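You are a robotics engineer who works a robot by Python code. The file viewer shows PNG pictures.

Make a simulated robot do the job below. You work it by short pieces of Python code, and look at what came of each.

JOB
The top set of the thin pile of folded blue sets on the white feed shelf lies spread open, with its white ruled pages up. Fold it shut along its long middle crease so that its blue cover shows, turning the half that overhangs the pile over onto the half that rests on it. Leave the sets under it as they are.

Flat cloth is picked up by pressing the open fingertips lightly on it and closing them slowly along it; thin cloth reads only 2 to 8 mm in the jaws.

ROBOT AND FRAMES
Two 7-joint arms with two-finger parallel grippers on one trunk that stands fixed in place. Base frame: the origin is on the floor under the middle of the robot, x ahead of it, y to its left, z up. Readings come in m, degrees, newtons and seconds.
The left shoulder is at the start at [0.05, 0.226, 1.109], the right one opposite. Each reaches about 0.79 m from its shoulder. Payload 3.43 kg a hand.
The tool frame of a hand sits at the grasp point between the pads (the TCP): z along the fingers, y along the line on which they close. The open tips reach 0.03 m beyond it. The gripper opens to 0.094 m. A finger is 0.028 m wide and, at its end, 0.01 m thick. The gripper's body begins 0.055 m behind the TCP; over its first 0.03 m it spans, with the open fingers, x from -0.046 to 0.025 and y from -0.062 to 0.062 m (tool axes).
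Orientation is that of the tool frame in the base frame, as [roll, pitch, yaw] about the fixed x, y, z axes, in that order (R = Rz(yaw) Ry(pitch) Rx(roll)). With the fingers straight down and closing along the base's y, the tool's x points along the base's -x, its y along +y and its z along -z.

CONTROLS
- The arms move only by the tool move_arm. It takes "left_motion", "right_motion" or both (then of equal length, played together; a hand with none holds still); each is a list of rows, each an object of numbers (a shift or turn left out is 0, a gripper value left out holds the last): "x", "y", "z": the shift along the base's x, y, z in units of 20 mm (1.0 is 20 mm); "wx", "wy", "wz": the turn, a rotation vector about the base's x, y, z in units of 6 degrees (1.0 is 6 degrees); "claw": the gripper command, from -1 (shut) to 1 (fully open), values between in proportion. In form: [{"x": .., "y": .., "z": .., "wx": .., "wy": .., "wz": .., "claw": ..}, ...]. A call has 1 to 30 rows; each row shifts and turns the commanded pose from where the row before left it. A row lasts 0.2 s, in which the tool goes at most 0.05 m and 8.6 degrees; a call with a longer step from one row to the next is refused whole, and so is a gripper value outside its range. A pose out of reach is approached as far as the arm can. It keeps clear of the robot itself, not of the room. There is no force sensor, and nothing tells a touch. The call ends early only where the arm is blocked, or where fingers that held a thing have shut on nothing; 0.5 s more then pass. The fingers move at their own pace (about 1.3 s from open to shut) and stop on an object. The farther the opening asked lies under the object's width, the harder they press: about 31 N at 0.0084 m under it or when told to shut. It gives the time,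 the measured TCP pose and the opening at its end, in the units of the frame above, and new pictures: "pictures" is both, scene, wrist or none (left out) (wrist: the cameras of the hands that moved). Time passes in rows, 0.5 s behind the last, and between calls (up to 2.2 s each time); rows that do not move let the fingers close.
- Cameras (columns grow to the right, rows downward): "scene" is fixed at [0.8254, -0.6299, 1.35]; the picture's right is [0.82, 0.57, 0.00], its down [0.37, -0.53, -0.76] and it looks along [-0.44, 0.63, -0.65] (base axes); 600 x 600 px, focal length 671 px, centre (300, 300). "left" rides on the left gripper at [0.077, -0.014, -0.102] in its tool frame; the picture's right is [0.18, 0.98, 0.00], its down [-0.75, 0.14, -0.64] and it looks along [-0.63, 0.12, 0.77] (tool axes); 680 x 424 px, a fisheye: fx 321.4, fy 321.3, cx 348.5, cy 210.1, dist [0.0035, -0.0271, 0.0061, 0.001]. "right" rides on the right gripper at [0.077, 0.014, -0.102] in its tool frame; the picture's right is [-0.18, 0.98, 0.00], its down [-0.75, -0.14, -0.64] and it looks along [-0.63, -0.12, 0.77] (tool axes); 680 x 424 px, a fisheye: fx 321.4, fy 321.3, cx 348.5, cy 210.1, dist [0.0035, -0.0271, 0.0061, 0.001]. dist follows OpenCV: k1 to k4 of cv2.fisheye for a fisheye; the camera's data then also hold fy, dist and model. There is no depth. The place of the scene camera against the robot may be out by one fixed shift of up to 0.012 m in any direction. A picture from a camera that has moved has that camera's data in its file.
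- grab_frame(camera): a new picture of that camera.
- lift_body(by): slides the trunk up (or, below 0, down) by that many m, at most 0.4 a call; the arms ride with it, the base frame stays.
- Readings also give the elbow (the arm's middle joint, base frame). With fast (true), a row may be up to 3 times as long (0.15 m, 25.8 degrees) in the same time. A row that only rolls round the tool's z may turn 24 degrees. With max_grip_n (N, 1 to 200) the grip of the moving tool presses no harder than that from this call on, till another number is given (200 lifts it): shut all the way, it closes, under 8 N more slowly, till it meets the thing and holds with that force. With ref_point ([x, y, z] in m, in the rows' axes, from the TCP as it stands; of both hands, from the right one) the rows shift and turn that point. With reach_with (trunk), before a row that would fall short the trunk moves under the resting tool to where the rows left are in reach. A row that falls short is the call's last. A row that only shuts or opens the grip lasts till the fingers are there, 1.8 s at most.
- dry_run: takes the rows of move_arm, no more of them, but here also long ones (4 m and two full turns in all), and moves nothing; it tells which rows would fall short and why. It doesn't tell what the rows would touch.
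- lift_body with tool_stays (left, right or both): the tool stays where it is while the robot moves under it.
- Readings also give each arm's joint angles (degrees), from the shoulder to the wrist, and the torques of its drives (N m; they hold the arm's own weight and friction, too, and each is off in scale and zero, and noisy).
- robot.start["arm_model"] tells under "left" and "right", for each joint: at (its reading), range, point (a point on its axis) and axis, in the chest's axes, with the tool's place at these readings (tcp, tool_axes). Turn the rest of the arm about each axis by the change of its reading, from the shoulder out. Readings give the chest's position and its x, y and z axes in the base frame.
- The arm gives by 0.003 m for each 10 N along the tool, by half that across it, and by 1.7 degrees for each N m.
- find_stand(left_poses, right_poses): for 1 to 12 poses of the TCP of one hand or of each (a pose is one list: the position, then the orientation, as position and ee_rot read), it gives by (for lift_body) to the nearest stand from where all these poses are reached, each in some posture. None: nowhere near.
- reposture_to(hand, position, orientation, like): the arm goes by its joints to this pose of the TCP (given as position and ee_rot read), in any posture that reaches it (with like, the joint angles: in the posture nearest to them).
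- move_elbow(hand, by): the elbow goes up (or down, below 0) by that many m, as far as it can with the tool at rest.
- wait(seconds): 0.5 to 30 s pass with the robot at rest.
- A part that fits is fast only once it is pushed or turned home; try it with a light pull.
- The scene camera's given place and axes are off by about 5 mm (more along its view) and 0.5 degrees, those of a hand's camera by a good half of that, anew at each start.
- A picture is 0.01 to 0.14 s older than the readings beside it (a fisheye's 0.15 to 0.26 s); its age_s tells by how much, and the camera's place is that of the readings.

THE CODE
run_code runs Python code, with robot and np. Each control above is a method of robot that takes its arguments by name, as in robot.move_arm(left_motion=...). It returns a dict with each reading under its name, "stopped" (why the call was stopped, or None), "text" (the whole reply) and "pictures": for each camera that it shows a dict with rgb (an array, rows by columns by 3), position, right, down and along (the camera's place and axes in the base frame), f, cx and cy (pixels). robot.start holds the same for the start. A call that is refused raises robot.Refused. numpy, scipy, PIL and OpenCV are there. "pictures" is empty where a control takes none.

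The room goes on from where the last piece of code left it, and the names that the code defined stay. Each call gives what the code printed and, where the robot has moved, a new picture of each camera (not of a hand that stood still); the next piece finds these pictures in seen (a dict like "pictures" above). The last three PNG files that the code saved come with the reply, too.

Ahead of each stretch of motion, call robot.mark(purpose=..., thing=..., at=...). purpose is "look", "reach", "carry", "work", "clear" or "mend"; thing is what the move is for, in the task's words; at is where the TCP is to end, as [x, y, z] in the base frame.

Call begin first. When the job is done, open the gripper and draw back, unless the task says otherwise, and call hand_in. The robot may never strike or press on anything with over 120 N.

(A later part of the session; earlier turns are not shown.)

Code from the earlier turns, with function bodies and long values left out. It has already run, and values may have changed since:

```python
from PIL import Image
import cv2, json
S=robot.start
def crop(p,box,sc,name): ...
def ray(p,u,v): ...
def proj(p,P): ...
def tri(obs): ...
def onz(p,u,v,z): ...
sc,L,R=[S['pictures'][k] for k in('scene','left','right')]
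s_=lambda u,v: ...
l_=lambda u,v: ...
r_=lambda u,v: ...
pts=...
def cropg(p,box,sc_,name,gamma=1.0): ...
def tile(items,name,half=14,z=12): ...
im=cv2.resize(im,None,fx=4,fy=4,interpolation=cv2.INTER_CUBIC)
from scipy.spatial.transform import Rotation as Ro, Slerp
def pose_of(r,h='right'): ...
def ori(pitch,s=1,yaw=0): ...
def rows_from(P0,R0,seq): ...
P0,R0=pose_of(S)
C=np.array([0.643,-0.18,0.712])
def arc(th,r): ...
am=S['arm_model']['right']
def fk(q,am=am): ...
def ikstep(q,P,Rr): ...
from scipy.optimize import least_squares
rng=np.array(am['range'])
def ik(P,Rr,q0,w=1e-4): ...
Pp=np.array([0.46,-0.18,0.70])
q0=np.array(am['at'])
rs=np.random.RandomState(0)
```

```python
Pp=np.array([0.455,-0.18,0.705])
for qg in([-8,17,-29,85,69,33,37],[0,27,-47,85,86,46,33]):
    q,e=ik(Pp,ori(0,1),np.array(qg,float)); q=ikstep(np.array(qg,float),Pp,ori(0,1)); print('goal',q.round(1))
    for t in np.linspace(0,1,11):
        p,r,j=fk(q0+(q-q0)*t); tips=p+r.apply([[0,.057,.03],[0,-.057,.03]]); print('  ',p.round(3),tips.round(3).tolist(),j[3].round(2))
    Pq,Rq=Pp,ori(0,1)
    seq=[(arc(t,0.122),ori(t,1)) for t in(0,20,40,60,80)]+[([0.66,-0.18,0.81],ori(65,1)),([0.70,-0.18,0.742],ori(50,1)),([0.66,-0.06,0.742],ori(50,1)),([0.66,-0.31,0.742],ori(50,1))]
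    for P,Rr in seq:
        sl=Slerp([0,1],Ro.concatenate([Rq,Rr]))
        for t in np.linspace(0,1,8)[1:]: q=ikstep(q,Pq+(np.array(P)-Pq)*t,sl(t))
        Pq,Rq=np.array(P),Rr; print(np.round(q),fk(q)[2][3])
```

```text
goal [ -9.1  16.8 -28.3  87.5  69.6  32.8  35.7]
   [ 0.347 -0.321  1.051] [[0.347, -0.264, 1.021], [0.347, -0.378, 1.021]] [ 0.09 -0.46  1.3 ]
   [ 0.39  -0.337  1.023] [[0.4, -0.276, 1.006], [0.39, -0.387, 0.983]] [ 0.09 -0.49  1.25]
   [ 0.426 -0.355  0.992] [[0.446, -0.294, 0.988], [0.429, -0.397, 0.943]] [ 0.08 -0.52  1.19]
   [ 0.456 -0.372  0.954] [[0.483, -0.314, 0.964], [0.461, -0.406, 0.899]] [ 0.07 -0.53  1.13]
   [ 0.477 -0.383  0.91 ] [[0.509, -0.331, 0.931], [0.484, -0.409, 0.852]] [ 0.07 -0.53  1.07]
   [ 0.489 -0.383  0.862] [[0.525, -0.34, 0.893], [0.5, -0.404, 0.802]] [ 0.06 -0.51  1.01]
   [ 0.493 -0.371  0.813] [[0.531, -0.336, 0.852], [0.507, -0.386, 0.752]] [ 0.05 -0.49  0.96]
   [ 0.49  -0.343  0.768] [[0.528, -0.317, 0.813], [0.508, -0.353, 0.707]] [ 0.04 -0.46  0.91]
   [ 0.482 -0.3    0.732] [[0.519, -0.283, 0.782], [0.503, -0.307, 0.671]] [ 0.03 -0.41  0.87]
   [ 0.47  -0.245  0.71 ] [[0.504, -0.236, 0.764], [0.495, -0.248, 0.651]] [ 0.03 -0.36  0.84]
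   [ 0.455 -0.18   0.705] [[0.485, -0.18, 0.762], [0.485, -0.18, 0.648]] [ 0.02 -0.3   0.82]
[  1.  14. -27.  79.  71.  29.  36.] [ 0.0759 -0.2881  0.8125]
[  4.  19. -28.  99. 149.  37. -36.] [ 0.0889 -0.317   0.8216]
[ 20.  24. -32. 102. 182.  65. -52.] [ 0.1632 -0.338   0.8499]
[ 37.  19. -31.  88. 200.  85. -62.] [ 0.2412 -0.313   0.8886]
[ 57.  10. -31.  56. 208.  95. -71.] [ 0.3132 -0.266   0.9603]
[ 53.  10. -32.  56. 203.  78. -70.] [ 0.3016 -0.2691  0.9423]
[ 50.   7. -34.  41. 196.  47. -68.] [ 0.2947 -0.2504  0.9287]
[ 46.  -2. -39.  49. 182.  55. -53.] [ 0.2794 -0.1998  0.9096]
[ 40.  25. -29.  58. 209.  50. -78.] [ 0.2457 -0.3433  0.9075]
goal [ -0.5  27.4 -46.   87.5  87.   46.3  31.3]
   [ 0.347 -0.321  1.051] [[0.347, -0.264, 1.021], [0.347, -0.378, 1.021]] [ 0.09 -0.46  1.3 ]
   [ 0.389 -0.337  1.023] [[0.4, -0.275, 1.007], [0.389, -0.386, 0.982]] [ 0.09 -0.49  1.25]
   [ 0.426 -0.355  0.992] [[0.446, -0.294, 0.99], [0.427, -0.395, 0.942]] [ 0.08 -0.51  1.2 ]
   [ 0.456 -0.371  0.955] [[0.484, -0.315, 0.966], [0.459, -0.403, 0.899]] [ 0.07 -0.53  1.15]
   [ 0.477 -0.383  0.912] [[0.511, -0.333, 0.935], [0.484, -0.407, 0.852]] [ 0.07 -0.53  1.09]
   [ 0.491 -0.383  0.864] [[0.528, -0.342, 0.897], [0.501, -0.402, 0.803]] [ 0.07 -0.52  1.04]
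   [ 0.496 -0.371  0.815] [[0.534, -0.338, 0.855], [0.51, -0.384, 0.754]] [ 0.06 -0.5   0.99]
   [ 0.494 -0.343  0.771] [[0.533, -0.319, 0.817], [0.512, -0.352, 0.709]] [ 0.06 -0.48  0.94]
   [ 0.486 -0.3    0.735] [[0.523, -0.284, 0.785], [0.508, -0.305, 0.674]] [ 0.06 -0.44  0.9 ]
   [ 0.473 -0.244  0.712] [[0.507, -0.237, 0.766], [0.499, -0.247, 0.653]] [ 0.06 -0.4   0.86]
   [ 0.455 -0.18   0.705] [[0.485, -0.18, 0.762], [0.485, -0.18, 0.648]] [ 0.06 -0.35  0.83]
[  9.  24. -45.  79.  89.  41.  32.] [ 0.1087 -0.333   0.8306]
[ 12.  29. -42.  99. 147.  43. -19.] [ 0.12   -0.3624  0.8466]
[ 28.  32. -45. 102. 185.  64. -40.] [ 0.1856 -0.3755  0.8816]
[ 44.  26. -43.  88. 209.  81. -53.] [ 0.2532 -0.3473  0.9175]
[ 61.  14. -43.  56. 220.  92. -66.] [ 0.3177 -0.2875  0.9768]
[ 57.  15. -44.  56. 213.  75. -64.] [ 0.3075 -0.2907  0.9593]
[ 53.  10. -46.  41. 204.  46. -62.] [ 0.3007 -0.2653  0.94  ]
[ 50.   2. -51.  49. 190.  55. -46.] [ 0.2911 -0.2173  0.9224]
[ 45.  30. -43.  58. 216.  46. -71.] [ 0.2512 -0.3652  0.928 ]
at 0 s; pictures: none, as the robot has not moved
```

```python
def orf(th,yaw): return Ro.from_euler('y',th,degrees=True)*ori(0,1,yaw)
for yaw in(15,20,25):
  for qg in([-13,0,0,87,130,-28,-45],[-12,8,-8,87,140,-25,-45]):
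    Pp=np.array([0.46,-0.18-0.06*np.tan(np.radians(yaw)),0.705])
    q=ikstep(np.array(qg,float),Pp,orf(0,yaw)); 
    path=np.array([fk(q0+(q-q0)*t)[0] for t in np.linspace(0,1,15)])
    u=(Pp-P0)/np.linalg.norm(Pp-P0); dev=np.linalg.norm(np.cross(path-P0,u),axis=1).max()
    print('yaw',yaw,'goal',q.round(1),fk(q)[2][3],'dev',round(dev,3),path[:,0].max().round(3))
    Pq,Rq=Pp,orf(0,yaw)
    seq=[(arc(t,0.122),orf(t,yaw)) for t in(0,15,30,55,80)]+[([0.66,-0.18,0.81],orf(65,yaw/2)),([0.70,-0.18,0.742],orf(50,0))]
    for P,Rr in seq:
        sl=Slerp([0,1],Ro.concatenate([Rq,Rr]))
        for t in np.linspace(0,1,8)[1:]: q=ikstep(q,Pq+(np.array(P)-Pq)*t,sl(t))
        Pq,Rq=np.array(P),Rr; print('   ',np.round(q),fk(q)[2][3])
```

```text
yaw 15 goal [-13.1   0.2   3.5  86.4 131.6 -24.9 -43.3] [ 0.0013 -0.2273  0.8089] dev 0.089 0.467
    [ -2.  -0.   1.  78. 130. -22. -43.] [ 0.0579 -0.2233  0.8049]
    [  6.  31. -34.  95. 145.  17. -19.] [ 0.0953 -0.3708  0.8459]
    [ 26.  44. -53. 102. 181.  35. -27.] [ 0.1622 -0.4246  0.9083]
    [ 52.  43. -63.  93. 229.  55. -47.] [ 0.2411 -0.4174  0.9699]
    [ 68.  25. -63.  56. 253.  77. -67.] [ 0.3159 -0.3375  1.0105]
    [ 66.  24. -67.  57. 239.  62. -61.] [ 0.3146 -0.3306  0.9998]
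    [ 61.  15. -72.  41. 220.  41. -51.] [ 0.3152 -0.2848  0.9706]
yaw 15 goal [-13.2   3.7  -0.3  86.4 141.  -22.4 -49.6] [ 0.0009 -0.2441  0.8096] dev 0.085 0.467
    [ -2.   3.  -3.  78. 140. -19. -49.] [ 0.058  -0.2381  0.8052]
    [  4.  28. -29.  95. 153.  15. -31.] [ 0.0868 -0.3578  0.8378]
    [ 22.  41. -47. 102. 184.  35. -35.] [ 0.1514 -0.4149  0.8938]
    [ 47.  40. -55.  93. 227.  58. -51.] [ 0.2345 -0.409   0.9511]
    [ 65.  24. -56.  56. 248.  80. -68.] [ 0.3139 -0.3313  0.9988]
    [ 63.  22. -60.  57. 234.  65. -63.] [ 0.3113 -0.3249  0.9874]
    [ 59.  14. -65.  41. 215.  42. -54.] [ 0.3112 -0.2811  0.9617]
yaw 20 goal [-12.3   5.6   1.5  85.2 131.8 -27.5 -39. ] [ 0.0062 -0.2549  0.8096] dev 0.088 0.465
    [ -1.   4.  -2.  77. 130. -24. -38.] [ 0.0631 -0.2467  0.8059]
    [  9.  35. -38.  93. 141.  12. -10.] [ 0.1064 -0.3908  0.8602]
    [ 35.  49. -65. 100. 180.  27. -17.] [ 0.1789 -0.4432  0.9401]
    [ 67.  47. -85.  91. 241.  40. -44.] [ 0.2545 -0.4344  1.0236]
    [ 76.  29. -82.  55. 275.  67. -70.] [ 0.3193 -0.3534  1.045 ]
    [ 76.  26. -89.  56. 258.  52. -60.] [ 0.3233 -0.3423  1.0408]
    [ 69.  16. -97.  41. 234.  35. -41.] [ 0.329  -0.288   1.0027]
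yaw 20 goal [-12.2   9.3  -2.7  85.2 141.5 -24.9 -45.3] [ 0.0069 -0.273   0.8119] dev 0.084 0.466
    [ -1.   8.  -6.  77. 140. -22. -45.] [ 0.0642 -0.2627  0.8075]
    [  7.  33. -34.  93. 151.  11. -22.] [ 0.0988 -0.3809  0.8523]
    [ 30.  48. -58. 100. 184.  28. -25.] [ 0.1689 -0.4375  0.9261]
    [ 60.  46. -75.  91. 239.  44. -48.] [ 0.2465 -0.4315  1.0011]
    [ 72.  28. -74.  55. 268.  70. -70.] [ 0.3165 -0.3505  1.0294]
    [ 72.  26. -80.  56. 251.  56. -61.] [ 0.319  -0.3408  1.0234]
    [ 66.  16. -87.  41. 228.  37. -45.] [ 0.3234 -0.2884  0.9893]
yaw 25 goal [-11.   10.4  -0.2  83.5 132.2 -31.  -35.6] [ 0.0134 -0.2794  0.8121] dev 0.088 0.464
    [ -0.   8.  -4.  75. 130. -27. -35.] [ 0.0704 -0.2668  0.8084]
    [ 11.  38. -40.  91. 135.   6.  -0.] [ 0.1125 -0.4008  0.8686]
    [ 44.  52. -77.  98. 174.  20.  -4.] [ 0.1933 -0.4532  0.967 ]
    [  97.   41. -131.   90.  260.   12.  -39.] [ 0.2897 -0.4131  1.1246]
    [  90.   28. -115.   53.  310.   53.  -81.] [ 0.3284 -0.3496  1.0988]
    [  92.   22. -127.   56.  295.   34.  -66.] [ 0.3386 -0.3244  1.1091]
    [  85.    6. -151.   41.  274.   17.  -30.] [ 0.3515 -0.2443  1.0649]
yaw 25 goal [-10.8  14.4  -4.8  83.5 142.  -28.2 -41.7] [ 0.015  -0.2985  0.8161] dev 0.084 0.465
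    [  0.  12.  -9.  75. 140. -25. -41.] [ 0.0724 -0.2839  0.8114]
    [  9.  36. -37.  91. 148.   5. -15.] [ 0.108  -0.3954  0.8637]
    [ 39.  51. -70.  98. 181.  20. -14.] [ 0.1843 -0.4505  0.9546]
    [  84.   47. -110.   90.  256.   24.  -46.] [ 0.2707 -0.4331  1.0778]
    [  84.   29. -102.   53.  297.   58.  -78.] [ 0.3234 -0.3564  1.076 ]
    [  86.   25. -112.   56.  280.   41.  -63.] [ 0.3322 -0.3383  1.0826]
    [  79.   12. -126.   41.  253.   25.  -32.] [ 0.3437 -0.2724  1.0409]
at 0 s; pictures: none, as the robot has not moved
```

```python
dz=np.array([0,0,0.13])
for yaw,qg in[(0,[-5,-10,0,102,20,-8,70]),(10,[-5,-5,3,102,60,-15,30]),(15,[-5,0,3,102,65,-20,30]),(20,[-5,5,3,102,70,-22,25]),(15,[-5,10,-3,102,50,-12,45]),(0,[-3,15,-22,102,-50,-25,150])]:
    Pp=np.array([0.46,-0.18-0.06*np.tan(np.radians(yaw)),0.705])+dz
    q=ikstep(np.array(qg,float),Pp,orf(0,yaw)); 
    path=np.array([fk(q0+(q-q0)*t)[0] for t in np.linspace(0,1,15)])
    u=(Pp-P0)/np.linalg.norm(Pp-P0); dev=np.linalg.norm(np.cross(path-P0,u),axis=1).max()
    print('yaw',yaw,'goal',q.round(1),fk(q)[2][3]-dz,'dev',round(dev,3),path[:,0].max().round(3),(path[:,2].min()-dz[2]).round(3))
    Pq,Rq=Pp,orf(0,yaw)
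    seq=[(arc(t,0.122),orf(t,yaw)) for t in(0,15,30,55,80)]+[([0.66,-0.18,0.81],orf(65,yaw/2)),([0.70,-0.18,0.742],orf(50,0))]
    for P,Rr in seq:
        P=np.array(P)+dz
        sl=Slerp([0,1],Ro.concatenate([Rq,Rr]))
        for t in np.linspace(0,1,8)[1:]: q=ikstep(q,Pq+(np.array(P)-Pq)*t,sl(t))
        Pq,Rq=np.array(P),Rr; print('   ',np.round(q),fk(q)[2][3]-dz)
```

```text
yaw 0 goal [-18.4 -10.8  -1.6 115.3  14.4  -7.5  65. ] [-0.0241 -0.1674  0.6898] dev 0.11 0.464 0.688
    [ -6. -12.   1. 107.  13. -11.  65.] [ 0.0385 -0.1607  0.6819]
    [  0. -24.   7. 117.   1. -41.  65.] [ 0.0722 -0.104   0.7006]
    [ 14. -29.  10. 118. -13. -67.  67.] [ 0.1351 -0.082   0.7239]
    [ 41. -26.  16. 100. -27. -98.  72.] [ 0.2477 -0.0963  0.7858]
    [  68.  -17.   23.   58.  -30. -110.   80.] [ 0.3287 -0.1421  0.8861]
    [ 62. -18.  22.  63. -27. -94.  80.] [ 0.316 -0.137  0.858]
    [ 53. -18.  22.  60. -23. -68.  80.] [ 0.2944 -0.1406  0.8172]
yaw 10 goal [-17.3  -4.5   2.8 115.5  58.3 -16.5  29.1] [-0.0203 -0.2017  0.6842] dev 0.062 0.46 0.705
    [ -5.  -9.   5. 107.  52. -20.  31.] [ 0.0433 -0.1769  0.6787]
    [  3. -25.  15. 117.  20. -50.  47.] [ 0.0869 -0.1001  0.7039]
    [ 17. -28.  17. 118.   1. -74.  58.] [ 0.1489 -0.0873  0.7259]
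    [  43.  -23.   19.  100.  -15. -102.   70.] [ 0.2559 -0.1113  0.7849]
    [  68.  -14.   24.   59.  -20. -112.   80.] [ 0.3321 -0.1576  0.8838]
    [ 61. -16.  21.  63. -20. -95.  80.] [ 0.3182 -0.1492  0.8548]
    [ 52. -16.  19.  60. -20. -68.  82.] [ 0.2944 -0.1482  0.8134]
yaw 15 goal [-16.7   2.2   2.5 114.8  66.9 -18.2  27.2] [-0.0173 -0.2376  0.6829] dev 0.056 0.46 0.705
    [ -5.  -3.   3. 106.  58. -22.  31.] [ 0.0458 -0.2091  0.6753]
    [  3. -16.  12. 116.  27. -52.  52.] [ 0.0856 -0.143   0.6881]
    [ 16. -18.  13. 117.  11. -76.  65.] [ 0.1491 -0.1352  0.7054]
    [  41.  -14.   14.   99.   -1. -105.   77.] [ 0.2589 -0.1541  0.7685]
    [  66.   -9.   17.   59.   -4. -114.   86.] [ 0.3338 -0.1852  0.874 ]
    [ 60. -10.  12.  63.  -7. -97.  85.] [ 0.3202 -0.1781  0.8451]
    [ 51. -10.   8.  60. -12. -70.  88.] [ 0.2952 -0.1749  0.8045]
yaw 20 goal [-15.9   7.    3.3 113.6  77.1 -21.7  22. ] [-0.0125 -0.263   0.684 ] dev 0.048 0.46 0.705
    [ -4.   3.   2. 105.  66. -24.  29.] [ 0.0501 -0.2387  0.6752]
    [  3.  -7.   9. 115.  34. -51.  56.] [ 0.0855 -0.1886  0.679 ]
    [ 15.  -8.   9. 116.  21. -76.  71.] [ 0.1485 -0.1854  0.6936]
    [  40.   -5.    9.   98.   14. -105.   85.] [ 0.2589 -0.199   0.7585]
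    [  65.   -3.    9.   59.   12. -113.   92.] [ 0.3338 -0.2146  0.8671]
    [ 59.  -3.   3.  63.   6. -97.  90.] [ 0.3213 -0.2092  0.8402]
    [ 50.  -4.  -3.  60.  -3. -71.  95.] [ 0.2971 -0.2036  0.8014]
yaw 15 goal [-16.6  11.5  -3.8 114.9  53.7  -9.8  46.7] [-0.0152 -0.2838  0.688 ] dev 0.075 0.46 0.703
    [ -5.   5.  -3. 106.  49. -15.  47.] [ 0.0458 -0.2506  0.676 ]
    [  2.  -9.   7. 116.  26. -48.  61.] [ 0.0799 -0.1772  0.68  ]
    [ 15. -11.   8. 117.  13. -74.  72.] [ 0.1451 -0.1681  0.6954]
    [  40.   -9.    9.   99.    5. -105.   83.] [ 0.2583 -0.1803  0.7609]
    [  65.   -5.   11.   59.    3. -114.   90.] [ 0.3339 -0.1999  0.8699]
    [ 59.  -6.   6.  63.  -1. -97.  88.] [ 0.3208 -0.1949  0.8416]
    [ 50.  -6.   2.  60.  -7. -71.  92.] [ 0.2961 -0.1916  0.8019]
yaw 0 goal [-15.1  10.3 -16.  115.3 -62.9 -20.5 157.1] [-0.0087 -0.2737  0.6848] dev 0.197 0.474 0.682
    [ -3.  12. -18. 107. -55. -23. 154.] [ 0.0563 -0.2818  0.6803]
    [  9.  24. -27. 117. -21. -51. 136.] [ 0.1107 -0.3401  0.7039]
    [ 22.  24. -27. 118.   0. -73. 126.] [ 0.1719 -0.3419  0.7256]
    [  45.   17.  -25.  100.   20. -101.  117.] [ 0.2706 -0.3072  0.7853]
    [  68.    8.  -26.   58.   28. -111.  108.] [ 0.3385 -0.2589  0.8853]
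    [ 63.  10. -27.  63.  23. -95. 109.] [ 0.327  -0.2668  0.858 ]
    [ 54.  10. -29.  60.  17. -69. 110.] [ 0.3054 -0.268   0.8179]
at 0 s; pictures: none, as the robot has not moved
```

```python
YAW=15
Pp=np.array([0.46,-0.197,0.705])
qg=ikstep(np.array([-16,5,1,108,85,-17,12.]),Pp+[0,0,0.10],orf(0,YAW)); print(qg)
robot.mark(purpose='reach',thing='overhanging half of the top set',at=Pp.tolist())
r=robot.lift_body(by=-0.10); print(r['text'])
g1={c:robot.grab_frame(camera=c)['pictures'][c] for c in('right',)}
r=robot.reposture_to(hand='right',position=Pp.tolist(),orientation=orf(0,YAW).as_euler('xyz',degrees=True).tolist(),like=qg.tolist()); print(r['text'])
```

```text
[-16.9098   3.8441   1.1682 109.1143  85.6318 -15.0061   8.6862]
time: 1.8
left_position: [0.4897, 0.0405, 0.8621]
left_ee_rot: [179.9, 0.1, -179.9]
left_gripper_width: 0.0942
left_joint angles: [84.0, 15.6, -73.3, 81.3, 81.8, -103.9, 64.0]
left_joint torques: [10.54, -0.31, 4.35, 2.37, -0.23, 0.27, 0.22]
left_elbow: [0.3454, 0.2888, 0.9833]
right_position: [0.3466, -0.3215, 0.9505]
right_ee_rot: [-180.0, 0.1, 180.0]
right_gripper_width: 0.0938
right_joint angles: [-6.9, 128.4, 14.3, 118.9, 126.3, -76.5, 31.8]
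right_joint torques: [5.43, 7.12, 4.36, -2.47, -0.02, 0.07, 0.09]
right_elbow: [0.0905, -0.4604, 1.2014]
trunk travel left (down, up): [-0.037, 0.23]
chest position: [0.0007, 0.0005, 1.0102]
chest axes: [[1.0, 0.0, -0.0001], [0.0, 1.0, 0.0], [0.0001, 0.0, 1.0]]
time: 6.3
left_position: [0.4897, 0.0405, 0.8617]
left_ee_rot: [179.9, 0.1, -179.9]
left_gripper_width: 0.0942
left_joint angles: [84.0, 15.6, -73.4, 81.3, 81.8, -103.9, 64.0]
left_joint torques: [10.54, -0.1, 4.58, 2.18, -0.13, 0.16, 0.22]
left_elbow: [0.3454, 0.2888, 0.9833]
right_position: [0.4612, -0.1958, 0.7054]
right_ee_rot: [90.0, 0.1, 105.3]
right_gripper_width: 0.0938
right_joint angles: [-16.6, 4.5, 0.6, 108.8, 86.8, -14.4, 7.9]
right_joint torques: [2.92, 1.05, 0.48, 6.82, 0.23, 0.19, 0.1]
right_elbow: [-0.0184, -0.2468, 0.7128]
trunk travel left (down, up): [-0.037, 0.23]
chest position: [0.0006, 0.0005, 1.01]
chest axes: [[1.0, 0.0, 0.0], [0.0, 1.0, 0.0], [0.0, 0.0, 1.0]]
at 6 s; pictures: scene, right, left
```

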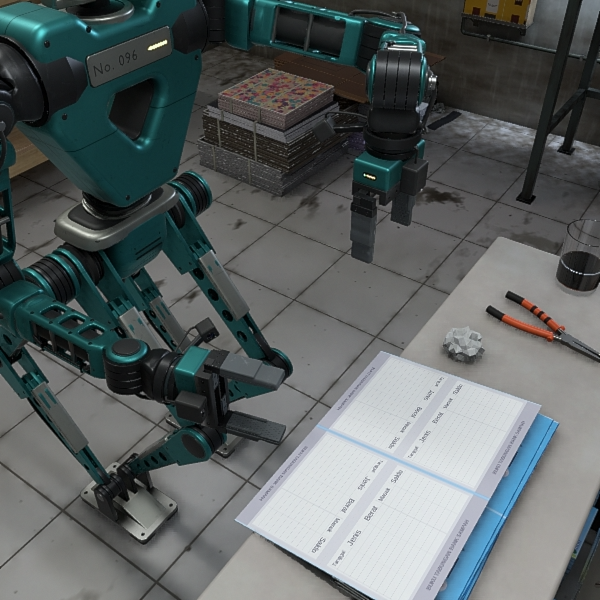

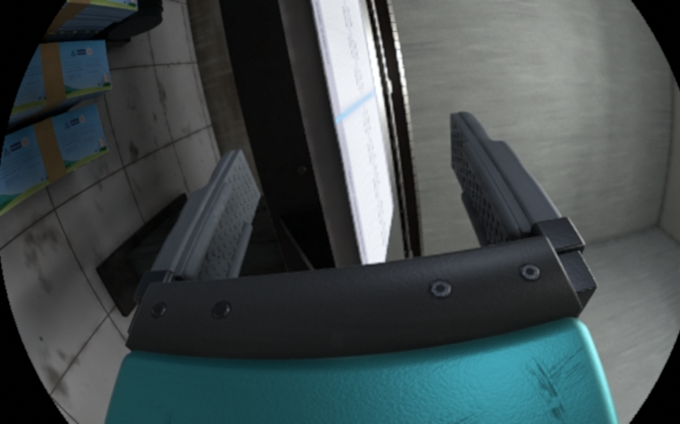

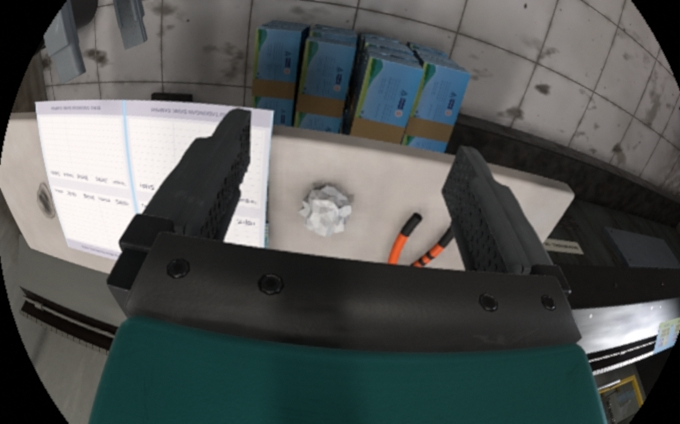

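```python
g2=dict(seen); R2,L2,sc2=g2['right'],g2['left'],g2['scene']; R1=g1['right']
print(R2['position'],L2['position'],R1['position'])
cropg(R2,(270,0,440,280),4,'a.png',0.8)
cropg(L2,(0,0,320,280),4,'b.png',1)
cropg(R1,(220,100,680,290),3,'c.png',1)
```

```text
[ 0.3418 -0.149   0.7197] [0.4122 0.0241 0.9629] [ 0.2671 -0.3085  1.054 ]
at 6 s; pictures: a.png, b.png, c.png
```

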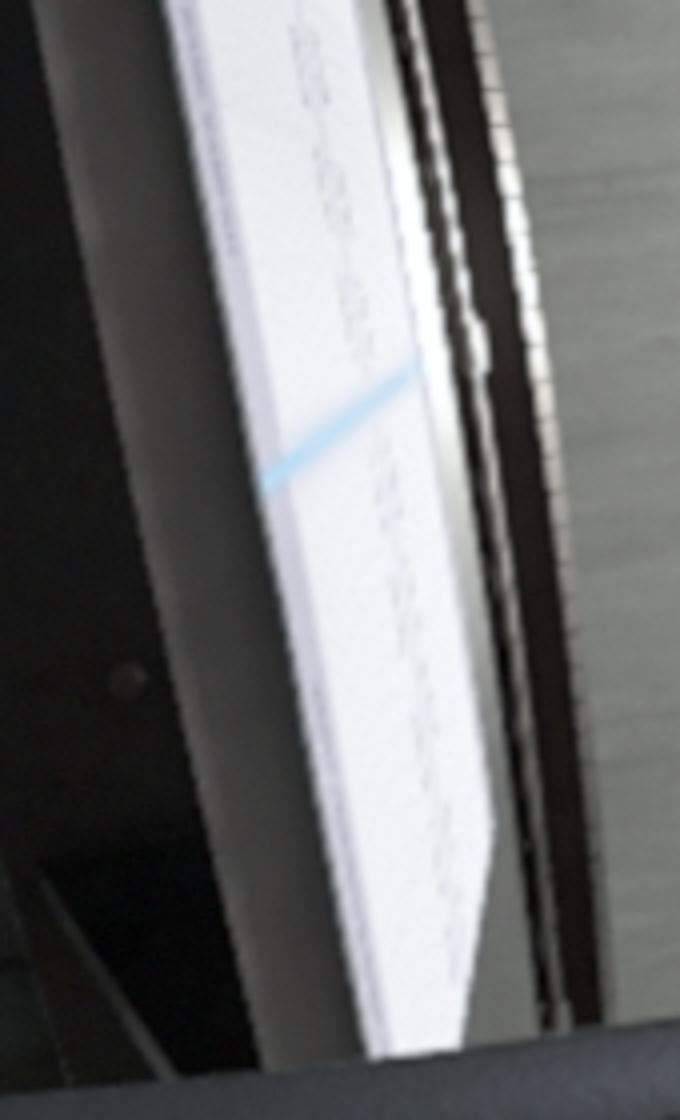

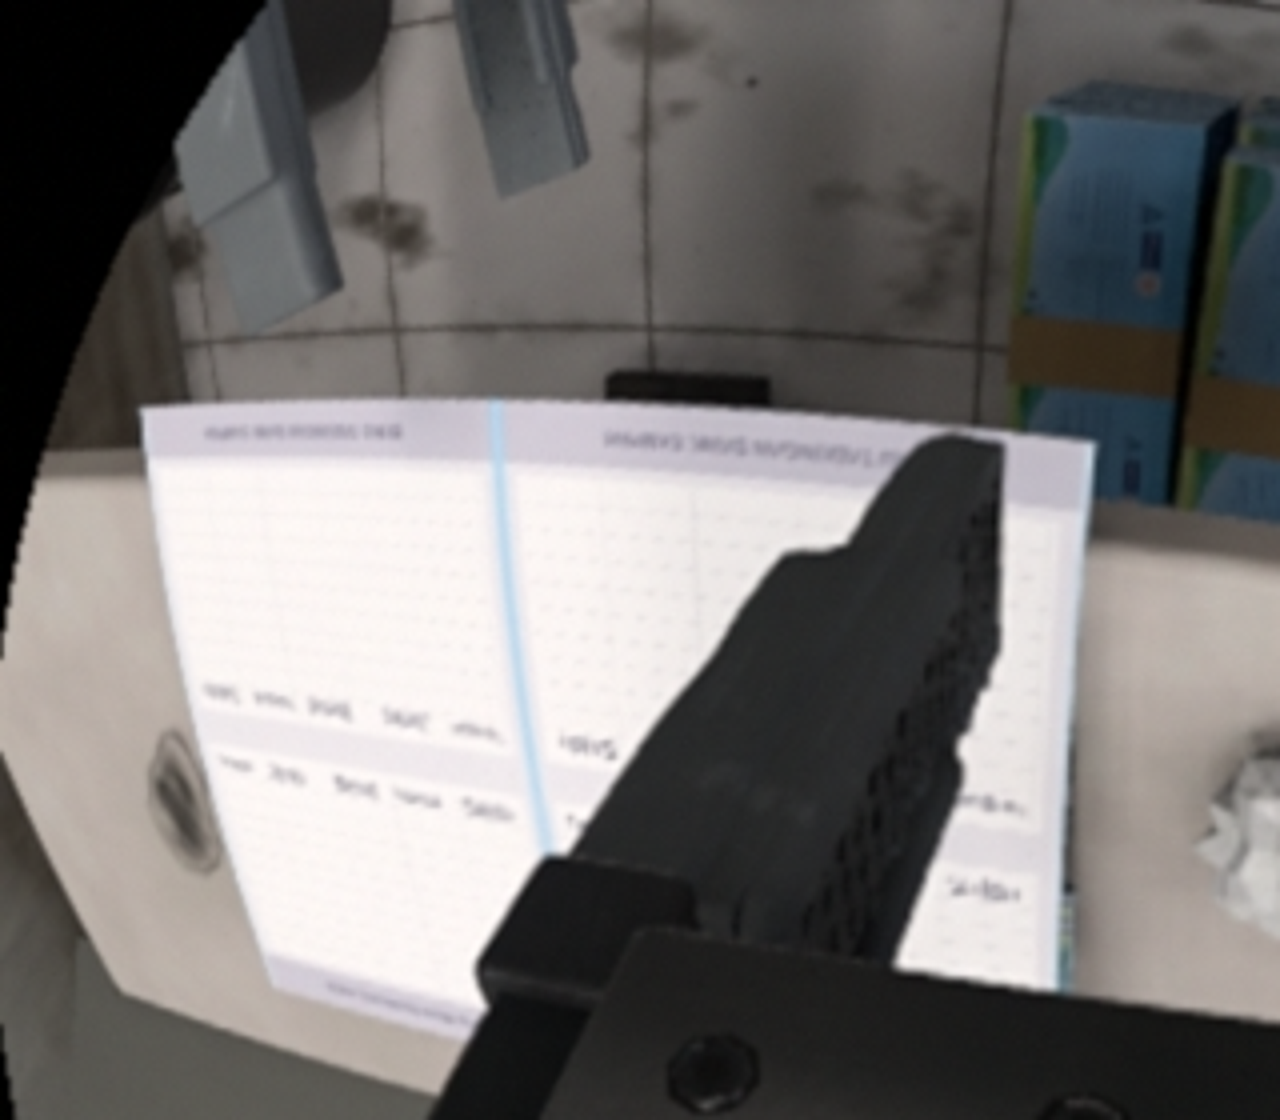

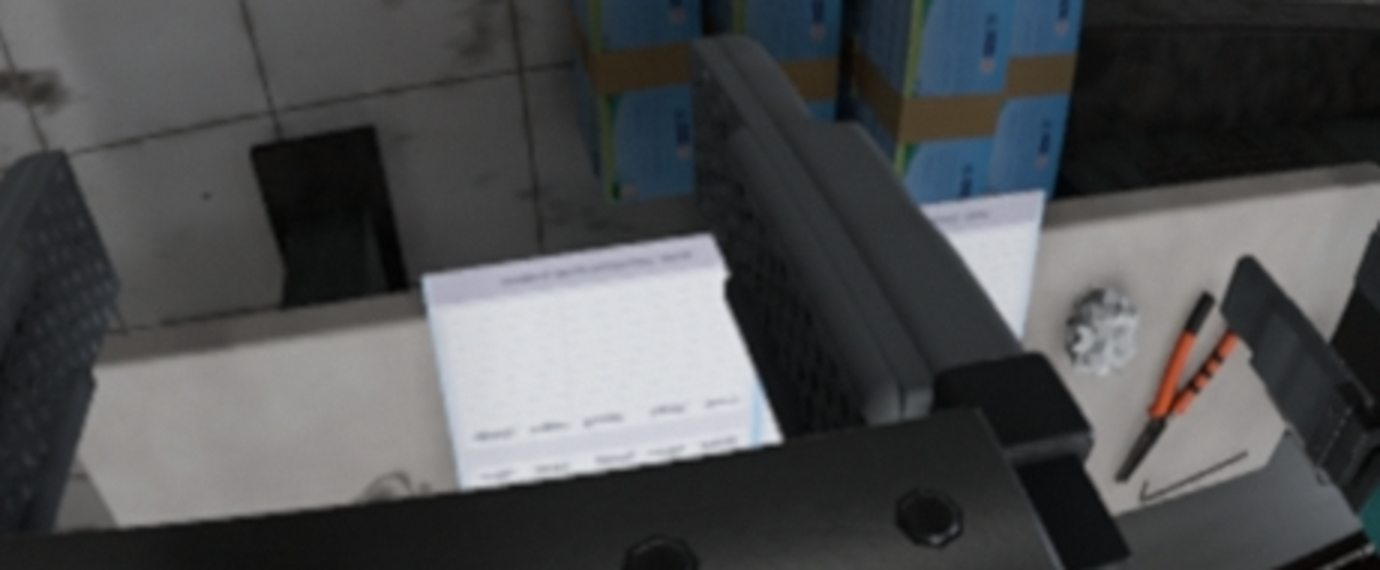

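```python
l2=lambda u,v:(L2,u/4-.5,v/4-.5); r2=lambda u,v:(R2,270+u/4-.5,v/4-.5); r1=lambda u,v:(R1,220+u/3-.5,100+v/3-.5)
obs={'A':[(sc,380.5,350.3),(L,290.8,77.3),(R,539.5,132.5),l2(1097,441),r1(1045,191)],
'B':[(sc,233.7,519.3),(L,80.2,72),(R,358.2,155.5),l2(139,409),r1(421,274)],
'nm':[s_(352,318),l_(511,121),l2(496,400),r2(262,487)],
'fm':[(sc,440+245/5-.5,380+598/5-.5),r2(420,368)],
'c':[s_(590,417),l_(513,437),r_(548,367),l2(533,782),r2(368,405),r1(762,418)],
'D':[l_(230,657),r_(232,606),l2(272,984),r2(494,825)],
'C':[(sc,440+510/5-.5,380+127/5-.5),(L,230+372/8-.5,130+832/8-.5)],
'shelfcorner':[(sc,498.5,235),(L,541,152.5),(R,657.5,135),(L2,575,191)]}
camid=lambda p:0 if p.get('model')!='fisheye' else (1 if any(p is x for x in(L,L2)) else 2)
def adj(p,e):
    B=np.stack([p['right'],p['down'],p['along']],1); B2=B@Ro.from_rotvec(e[3:]).as_matrix()
    q=dict(p); q['position']=p['position']+B@e[:3]; q['right'],q['down'],q['along']=B2.T; return q
Pr,Rr=pose_of(r); Pl=np.array(S['left_position'])
known=[(l2(540,183),Pr+Rr.apply([0,-.047,.03])),(l2(288,316),Pr+Rr.apply([0,.055,.03])),
((sc,(1300+158)/4-.5,(300+473)/4-.5),Pl+[0,-.055,-.03]),((sc,(1300+326)/4-.5,(300+334)/4-.5),Pl+[0,.047,-.03])]
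names=list(obs); X0=np.array([tri(obs[k])[0] for k in names])
sig=np.array([[.007]*3+[.009]*3,[.003]*3+[.005]*3,[.003]*3+[.005]*3])
def res(v):
    E=v[:18].reshape(3,6);X=v[18:].reshape(-1,3);o=[(E/sig).ravel()]
    for k,P in zip(names,X):
        for p,u,w in obs[k]: o.append((proj(adj(p,E[camid(p)]),P)[0]-[u,w])/1.0)
    for (p,u,w),P in known: o.append((proj(adj(p,E[camid(p)]),P)[0]-[u,w])/1.5)
    return np.concatenate(o)
so=least_squares(res,np.r_[np.zeros(18),X0.ravel()],x_scale=0.01); E=so.x[:18].reshape(3,6); X=dict(zip(names,so.x[18:].reshape(-1,3)))
print(E,np.abs(so.fun).max())
for k,x0 in zip(names,X0): print(k,X[k],x0)
sca=adj(sc,E[0]);La=adj(L,E[1]);L2a=adj(L2,E[1]);R1a=adj(R1,E[2]);R2a=adj(R2,E[2])
for z in(.695,.70):
    print('shelf',z,onz(sca,200,598,z),onz(sca,251,534,z),onz(sca,401,355,z),onz(L2a,1095/4,540/4,z),onz(L2a,145/4,474/4,z),onz(R1a,220+425/3,100+320/3,z))
for z in(.71,.715):
    print('pile',z,onz(sca,332,577.5,z),onz(La,282,172.6,z),onz(L2a,1073/4,893/4,z),onz(sca,553.1,420.1,z),onz(sca,558.7,422.5,z),onz(sca,440+92/5,599,z))
```

```text
[[ 0.0001 -0.0031 -0.0024 -0.0012 -0.0018 -0.001 ]
 [ 0.0014  0.0037  0.006  -0.0043  0.0013 -0.0005]
 [ 0.0008  0.0023  0.0038  0.0016 -0.0027 -0.0021]] 1.9853670752989407
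A [ 0.5351 -0.0183  0.6949] [ 0.5312 -0.019   0.6957]
B [ 0.5353 -0.3414  0.6973] [ 0.531  -0.342   0.6989]
nm [ 0.5365 -0.1797  0.6969] [ 0.5324 -0.1809  0.6967]
fm [ 0.7563 -0.1803  0.7278] [ 0.7574 -0.1795  0.7279]
c [ 0.6459 -0.1796  0.7126] [ 0.6421 -0.18    0.7139]
D [ 0.758  -0.3408  0.7294] [ 0.7491 -0.3394  0.7331]
C [ 0.7572 -0.0161  0.7254] [ 0.7569 -0.0186  0.7224]
shelfcorner [0.5597 0.3461 0.6901] [0.5579 0.3524 0.6854]
shelf 0.695 [ 0.562  -0.4269  0.695 ] [ 0.5605 -0.3428  0.695 ] [ 0.563  -0.0107  0.695 ] [ 0.5615 -0.017   0.695 ] [ 0.5625 -0.3519  0.695 ] [ 0.5626 -0.3445  0.695 ]
shelf 0.7 [ 0.564  -0.4284  0.7   ] [ 0.5625 -0.345   0.7   ] [ 0.565  -0.0154  0.7   ] [ 0.5588 -0.0161  0.7   ] [ 0.5597 -0.3448  0.7   ] [ 0.5585 -0.344   0.7   ]
pile 0.71 [ 0.6621 -0.3406  0.71  ] [ 0.66   -0.0144  0.71  ] [ 0.6604 -0.0155  0.71  ] [ 0.7752 -0.0177  0.71  ] [ 0.7821 -0.0174  0.71  ] [ 0.7745 -0.2885  0.71  ]
pile 0.715 [ 0.6633 -0.3428  0.715 ] [ 0.6566 -0.0138  0.715 ] [ 0.6556 -0.0147  0.715 ] [ 0.7756 -0.0224  0.715 ] [ 0.7824 -0.0222  0.715 ] [ 0.7749 -0.2912  0.715 ]
at 6 s; pictures: none, as the robot has not moved
```

```python
C0=np.array([0.645,-0.18,0.717]); RT=0.093
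def pinchpose(th,shift=0.,up=0.):
    a=np.radians(th); Rr=orf(th,YAW)
    tip=C0+[shift,0,up]+RT*np.array([-np.cos(a),0,np.sin(a)])
    return tip-Rr.apply([0,0,.03]),Rr
Pc,Rc=pose_of(r)
d=robot.dry_run(right_motion=rows_from(Pc,Rc,[pinchpose(t,0.014*t/78) for t in np.linspace(0,78,14)]+[([0.68,-0.18,0.83],orf(65,8)),([0.72,-0.18,0.80],orf(52,0)),([0.72,-0.18,0.76],orf(50,0))])); print(d['text'])
if 'would fall short' not in d['text']:
    Pg,Rg=pinchpose(0)
    seq=[(Pc+(Pg-Pc)*s,Rg,w) for s,w in zip([.15,.4,.65,.85,.96,1],[.088,.081,.074,.068,.064,.06])]
    seq+=[(Pg,Rg,0.0)]
    robot.mark(purpose='reach',thing='overhanging half of the top set',at=Pg.tolist())
    r=robot.move_arm(right_motion=rows_from(Pc,Rc,seq),max_grip_n=10); print(r['text'])
```

```text
right hand would fall short: row 5, 6, 7, 8, 9, 10, 11, 12, 13, 14, 15, 16, 17 (row 5: joint 5 at its end (1 is at the shoulder); short by 0.01 m and 5.0 degrees; another posture of the arm reaches the last pose; with reach_with the robot looks for a place from which the rows are in reach)
at 6 s; pictures: scene
```

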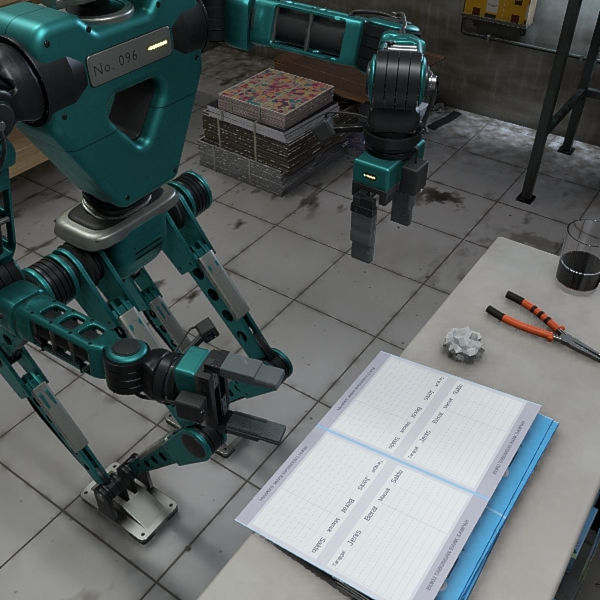

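```python
def approach(th0,w0=0.05,n=6):
    # lower finger's inner tip edge goes 9 mm under the sheet, 9 mm before the shelf
    Rg=orf(th0,YAW); Pg=np.array([0.552,-0.18,0.687-0.017*np.tan(np.radians(th0))])-Rg.apply([0,-w0/2,.03])
    sl=Slerp([0,1],Ro.concatenate([Rc,Rg]))
    return [(Pc+(Pg-Pc)*s,sl(min(1,s*1.15)),0.094+(w0-.094)*k) for s,k in zip([.15,.4,.65,.85,.96,1],np.linspace(1/6,1,6))]
for YAW,th0 in[(15,0),(15,6),(15,10),(15,15),(10,15),(5,15),(0,15),(25,0),(30,0),(20,6)]:
    seq=approach(th0)+[pinchpose(t,0.014*t/78) for t in np.linspace(th0,78,14)]+[([0.68,-0.18,0.83],orf(65,YAW/2)),([0.72,-0.18,0.80],orf(52,0)),([0.72,-0.18,0.76],orf(50,0))]
    d=robot.dry_run(right_motion=rows_from(Pc,Rc,seq)); print(YAW,th0,d['text'][:300])
```

```text
15 0 every row is in reach
15 6 every row is in reach
15 10 every row is in reach
15 15 every row is in reach
10 15 every row is in reach
5 15 every row is in reach
0 15 every row is in reach
25 0 every row is in reach
30 0 every row is in reach
20 6 every row is in reach
at 6 s; pictures: scene
```

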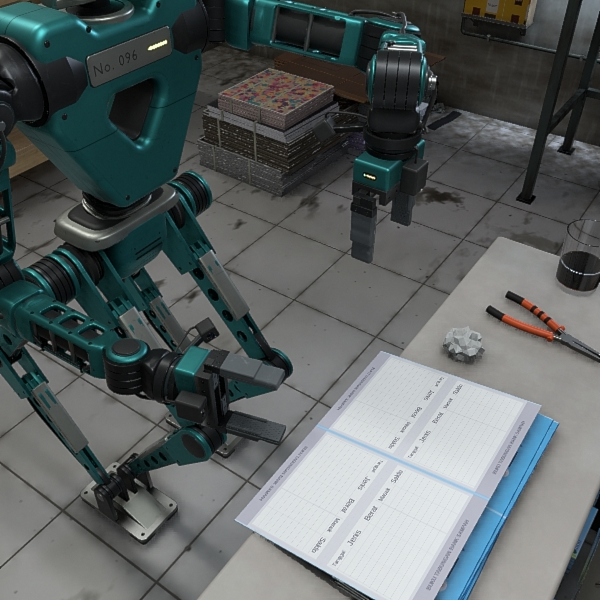

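```python
YAW,th0=15,10
seq=approach(th0); Pa=seq[-1][0]; Pg,Rg=pinchpose(th0)
seq+=[(Pa+(Pg-Pa)*s,Rg,w) for s,w in zip([.15,.45,.78,1],[.042,.034,.025,.016])]+[(Pg,Rg,0.0)]
robot.mark(purpose='reach',thing='overhanging half of the top set',at=Pg.tolist())
r=robot.move_arm(right_motion=rows_from(Pc,Rc,seq),max_grip_n=12); print(r['text']); print(Pg)
g3={c:robot.grab_frame(camera=c)['pictures'][c] for c in('scene','left','right')}
cropg(g3['scene'],(200,320,600,600),3,'a.png'); cropg(g3['left'],(0,0,320,280),3,'b.png')
```

```text
time: 11.3
left_position: [0.4897, 0.0406, 0.8616]
left_ee_rot: [179.9, 0.1, -179.9]
left_gripper_width: 0.0942
left_joint angles: [84.0, 15.6, -73.3, 81.3, 81.8, -103.9, 64.0]
left_joint torques: [10.92, -0.4, 4.65, 2.16, -0.14, 0.15, 0.22]
left_elbow: [0.3454, 0.2888, 0.9833]
right_position: [0.5247, -0.1912, 0.7384]
right_ee_rot: [99.7, -2.6, 104.6]
right_gripper_width: 0.0
right_joint angles: [-2.5, -3.1, 4.9, 109.3, 36.7, -33.3, 54.1]
right_joint torques: [6.01, -0.34, -0.26, 6.34, 0.41, 0.75, 0.09]
right_elbow: [0.057, -0.2099, 0.7054]
right joints allow a turn about the tool's z of: [0.0, -360.0]
trunk travel left (down, up): [-0.037, 0.23]
chest position: [-0.0, -0.0004, 1.0092]
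chest axes: [[1.0, 0.0, 0.0], [0.0, 1.0, 0.0], [0.0, 0.0, 1.0]]
[ 0.5249 -0.1878  0.7382]
at 11 s; pictures: scene, right, a.png, b.png
```

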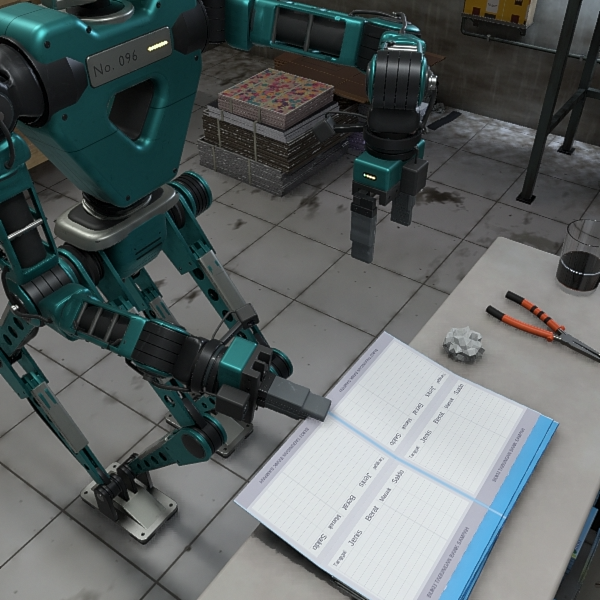

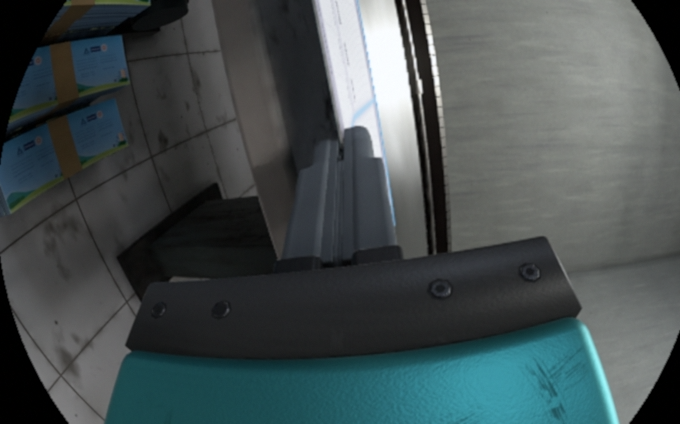

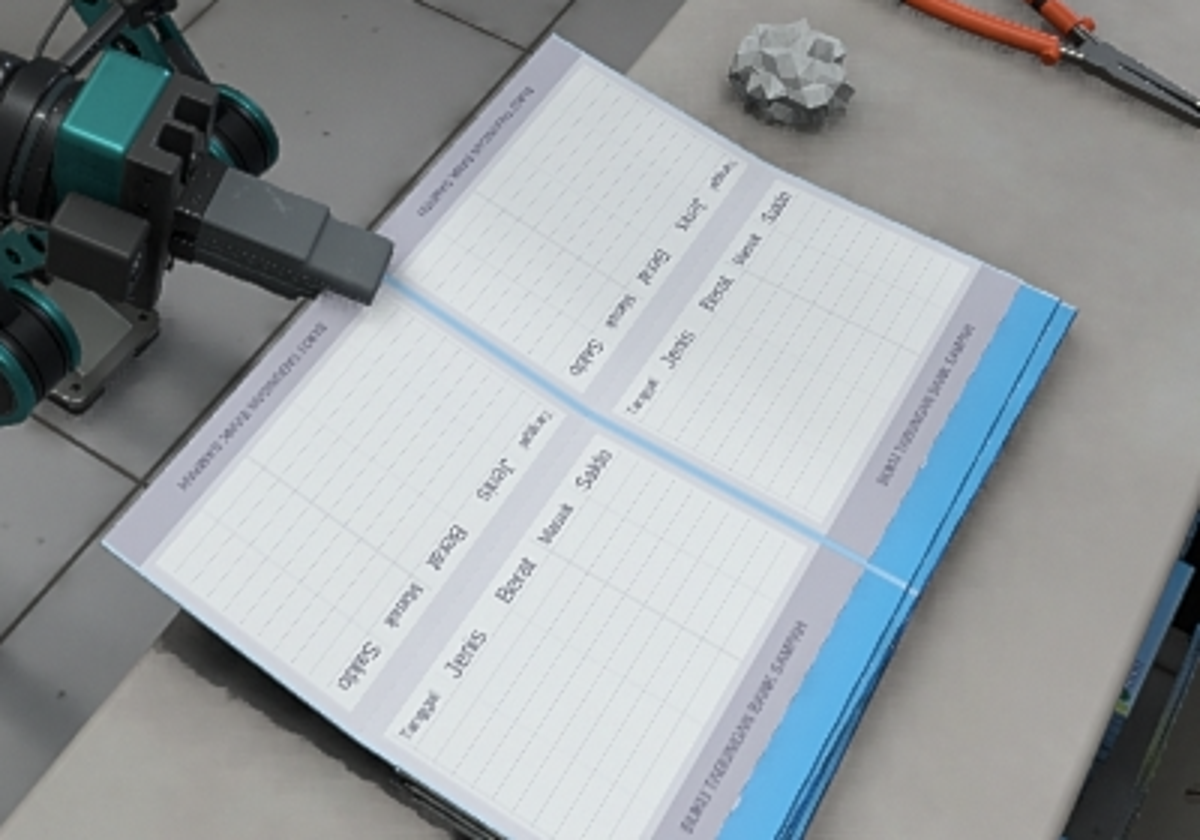

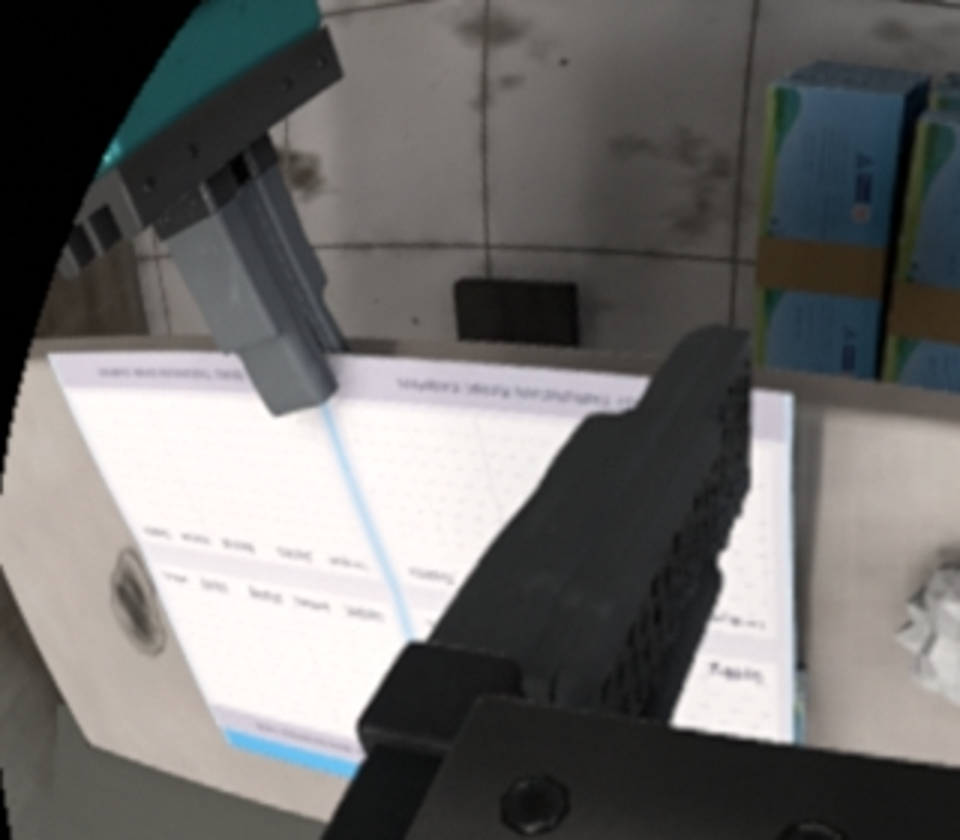

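```python
s3,L3=adj(g3['scene'],E[0]),adj(g3['left'],E[1])
s_3=lambda u,v:(s3,200+u/3-.5,320+v/3-.5); l_3=lambda u,v:(L3,u/3-.5,v/3-.5)
for k,o in {'A':[s_3(555,33),l_3(795,393)],'B':[s_3(102,542),l_3(47,353)],'c':[s_3(591,415),l_3(396,591)],'cr':[s_3(366,735),l_3(149,553)],'cl':[s_3(767,164),l_3(793,648)]}.items(): print(k,*tri(o))
cropg(g3['scene'],(440,380,600,600),5,'a.png'); cropg(g3['right'],(270,0,440,280),4,'b.png',0.8); cropg(g3['scene'],(220,490,400,600),7,'c.png',0.6)
```

```text
A [ 0.5377 -0.0183  0.7335] [0.0, 0.0]
B [ 0.5379 -0.3411  0.737 ] [0.0004, 0.0004]
c [ 0.6468 -0.1809  0.7162] [0.0, 0.0]
cr [ 0.6488 -0.3377  0.7169] [0.0011, 0.0011]
cl [ 0.6455 -0.0197  0.7145] [0.0002, 0.0002]
at 11 s; pictures: a.png, b.png, c.png
```

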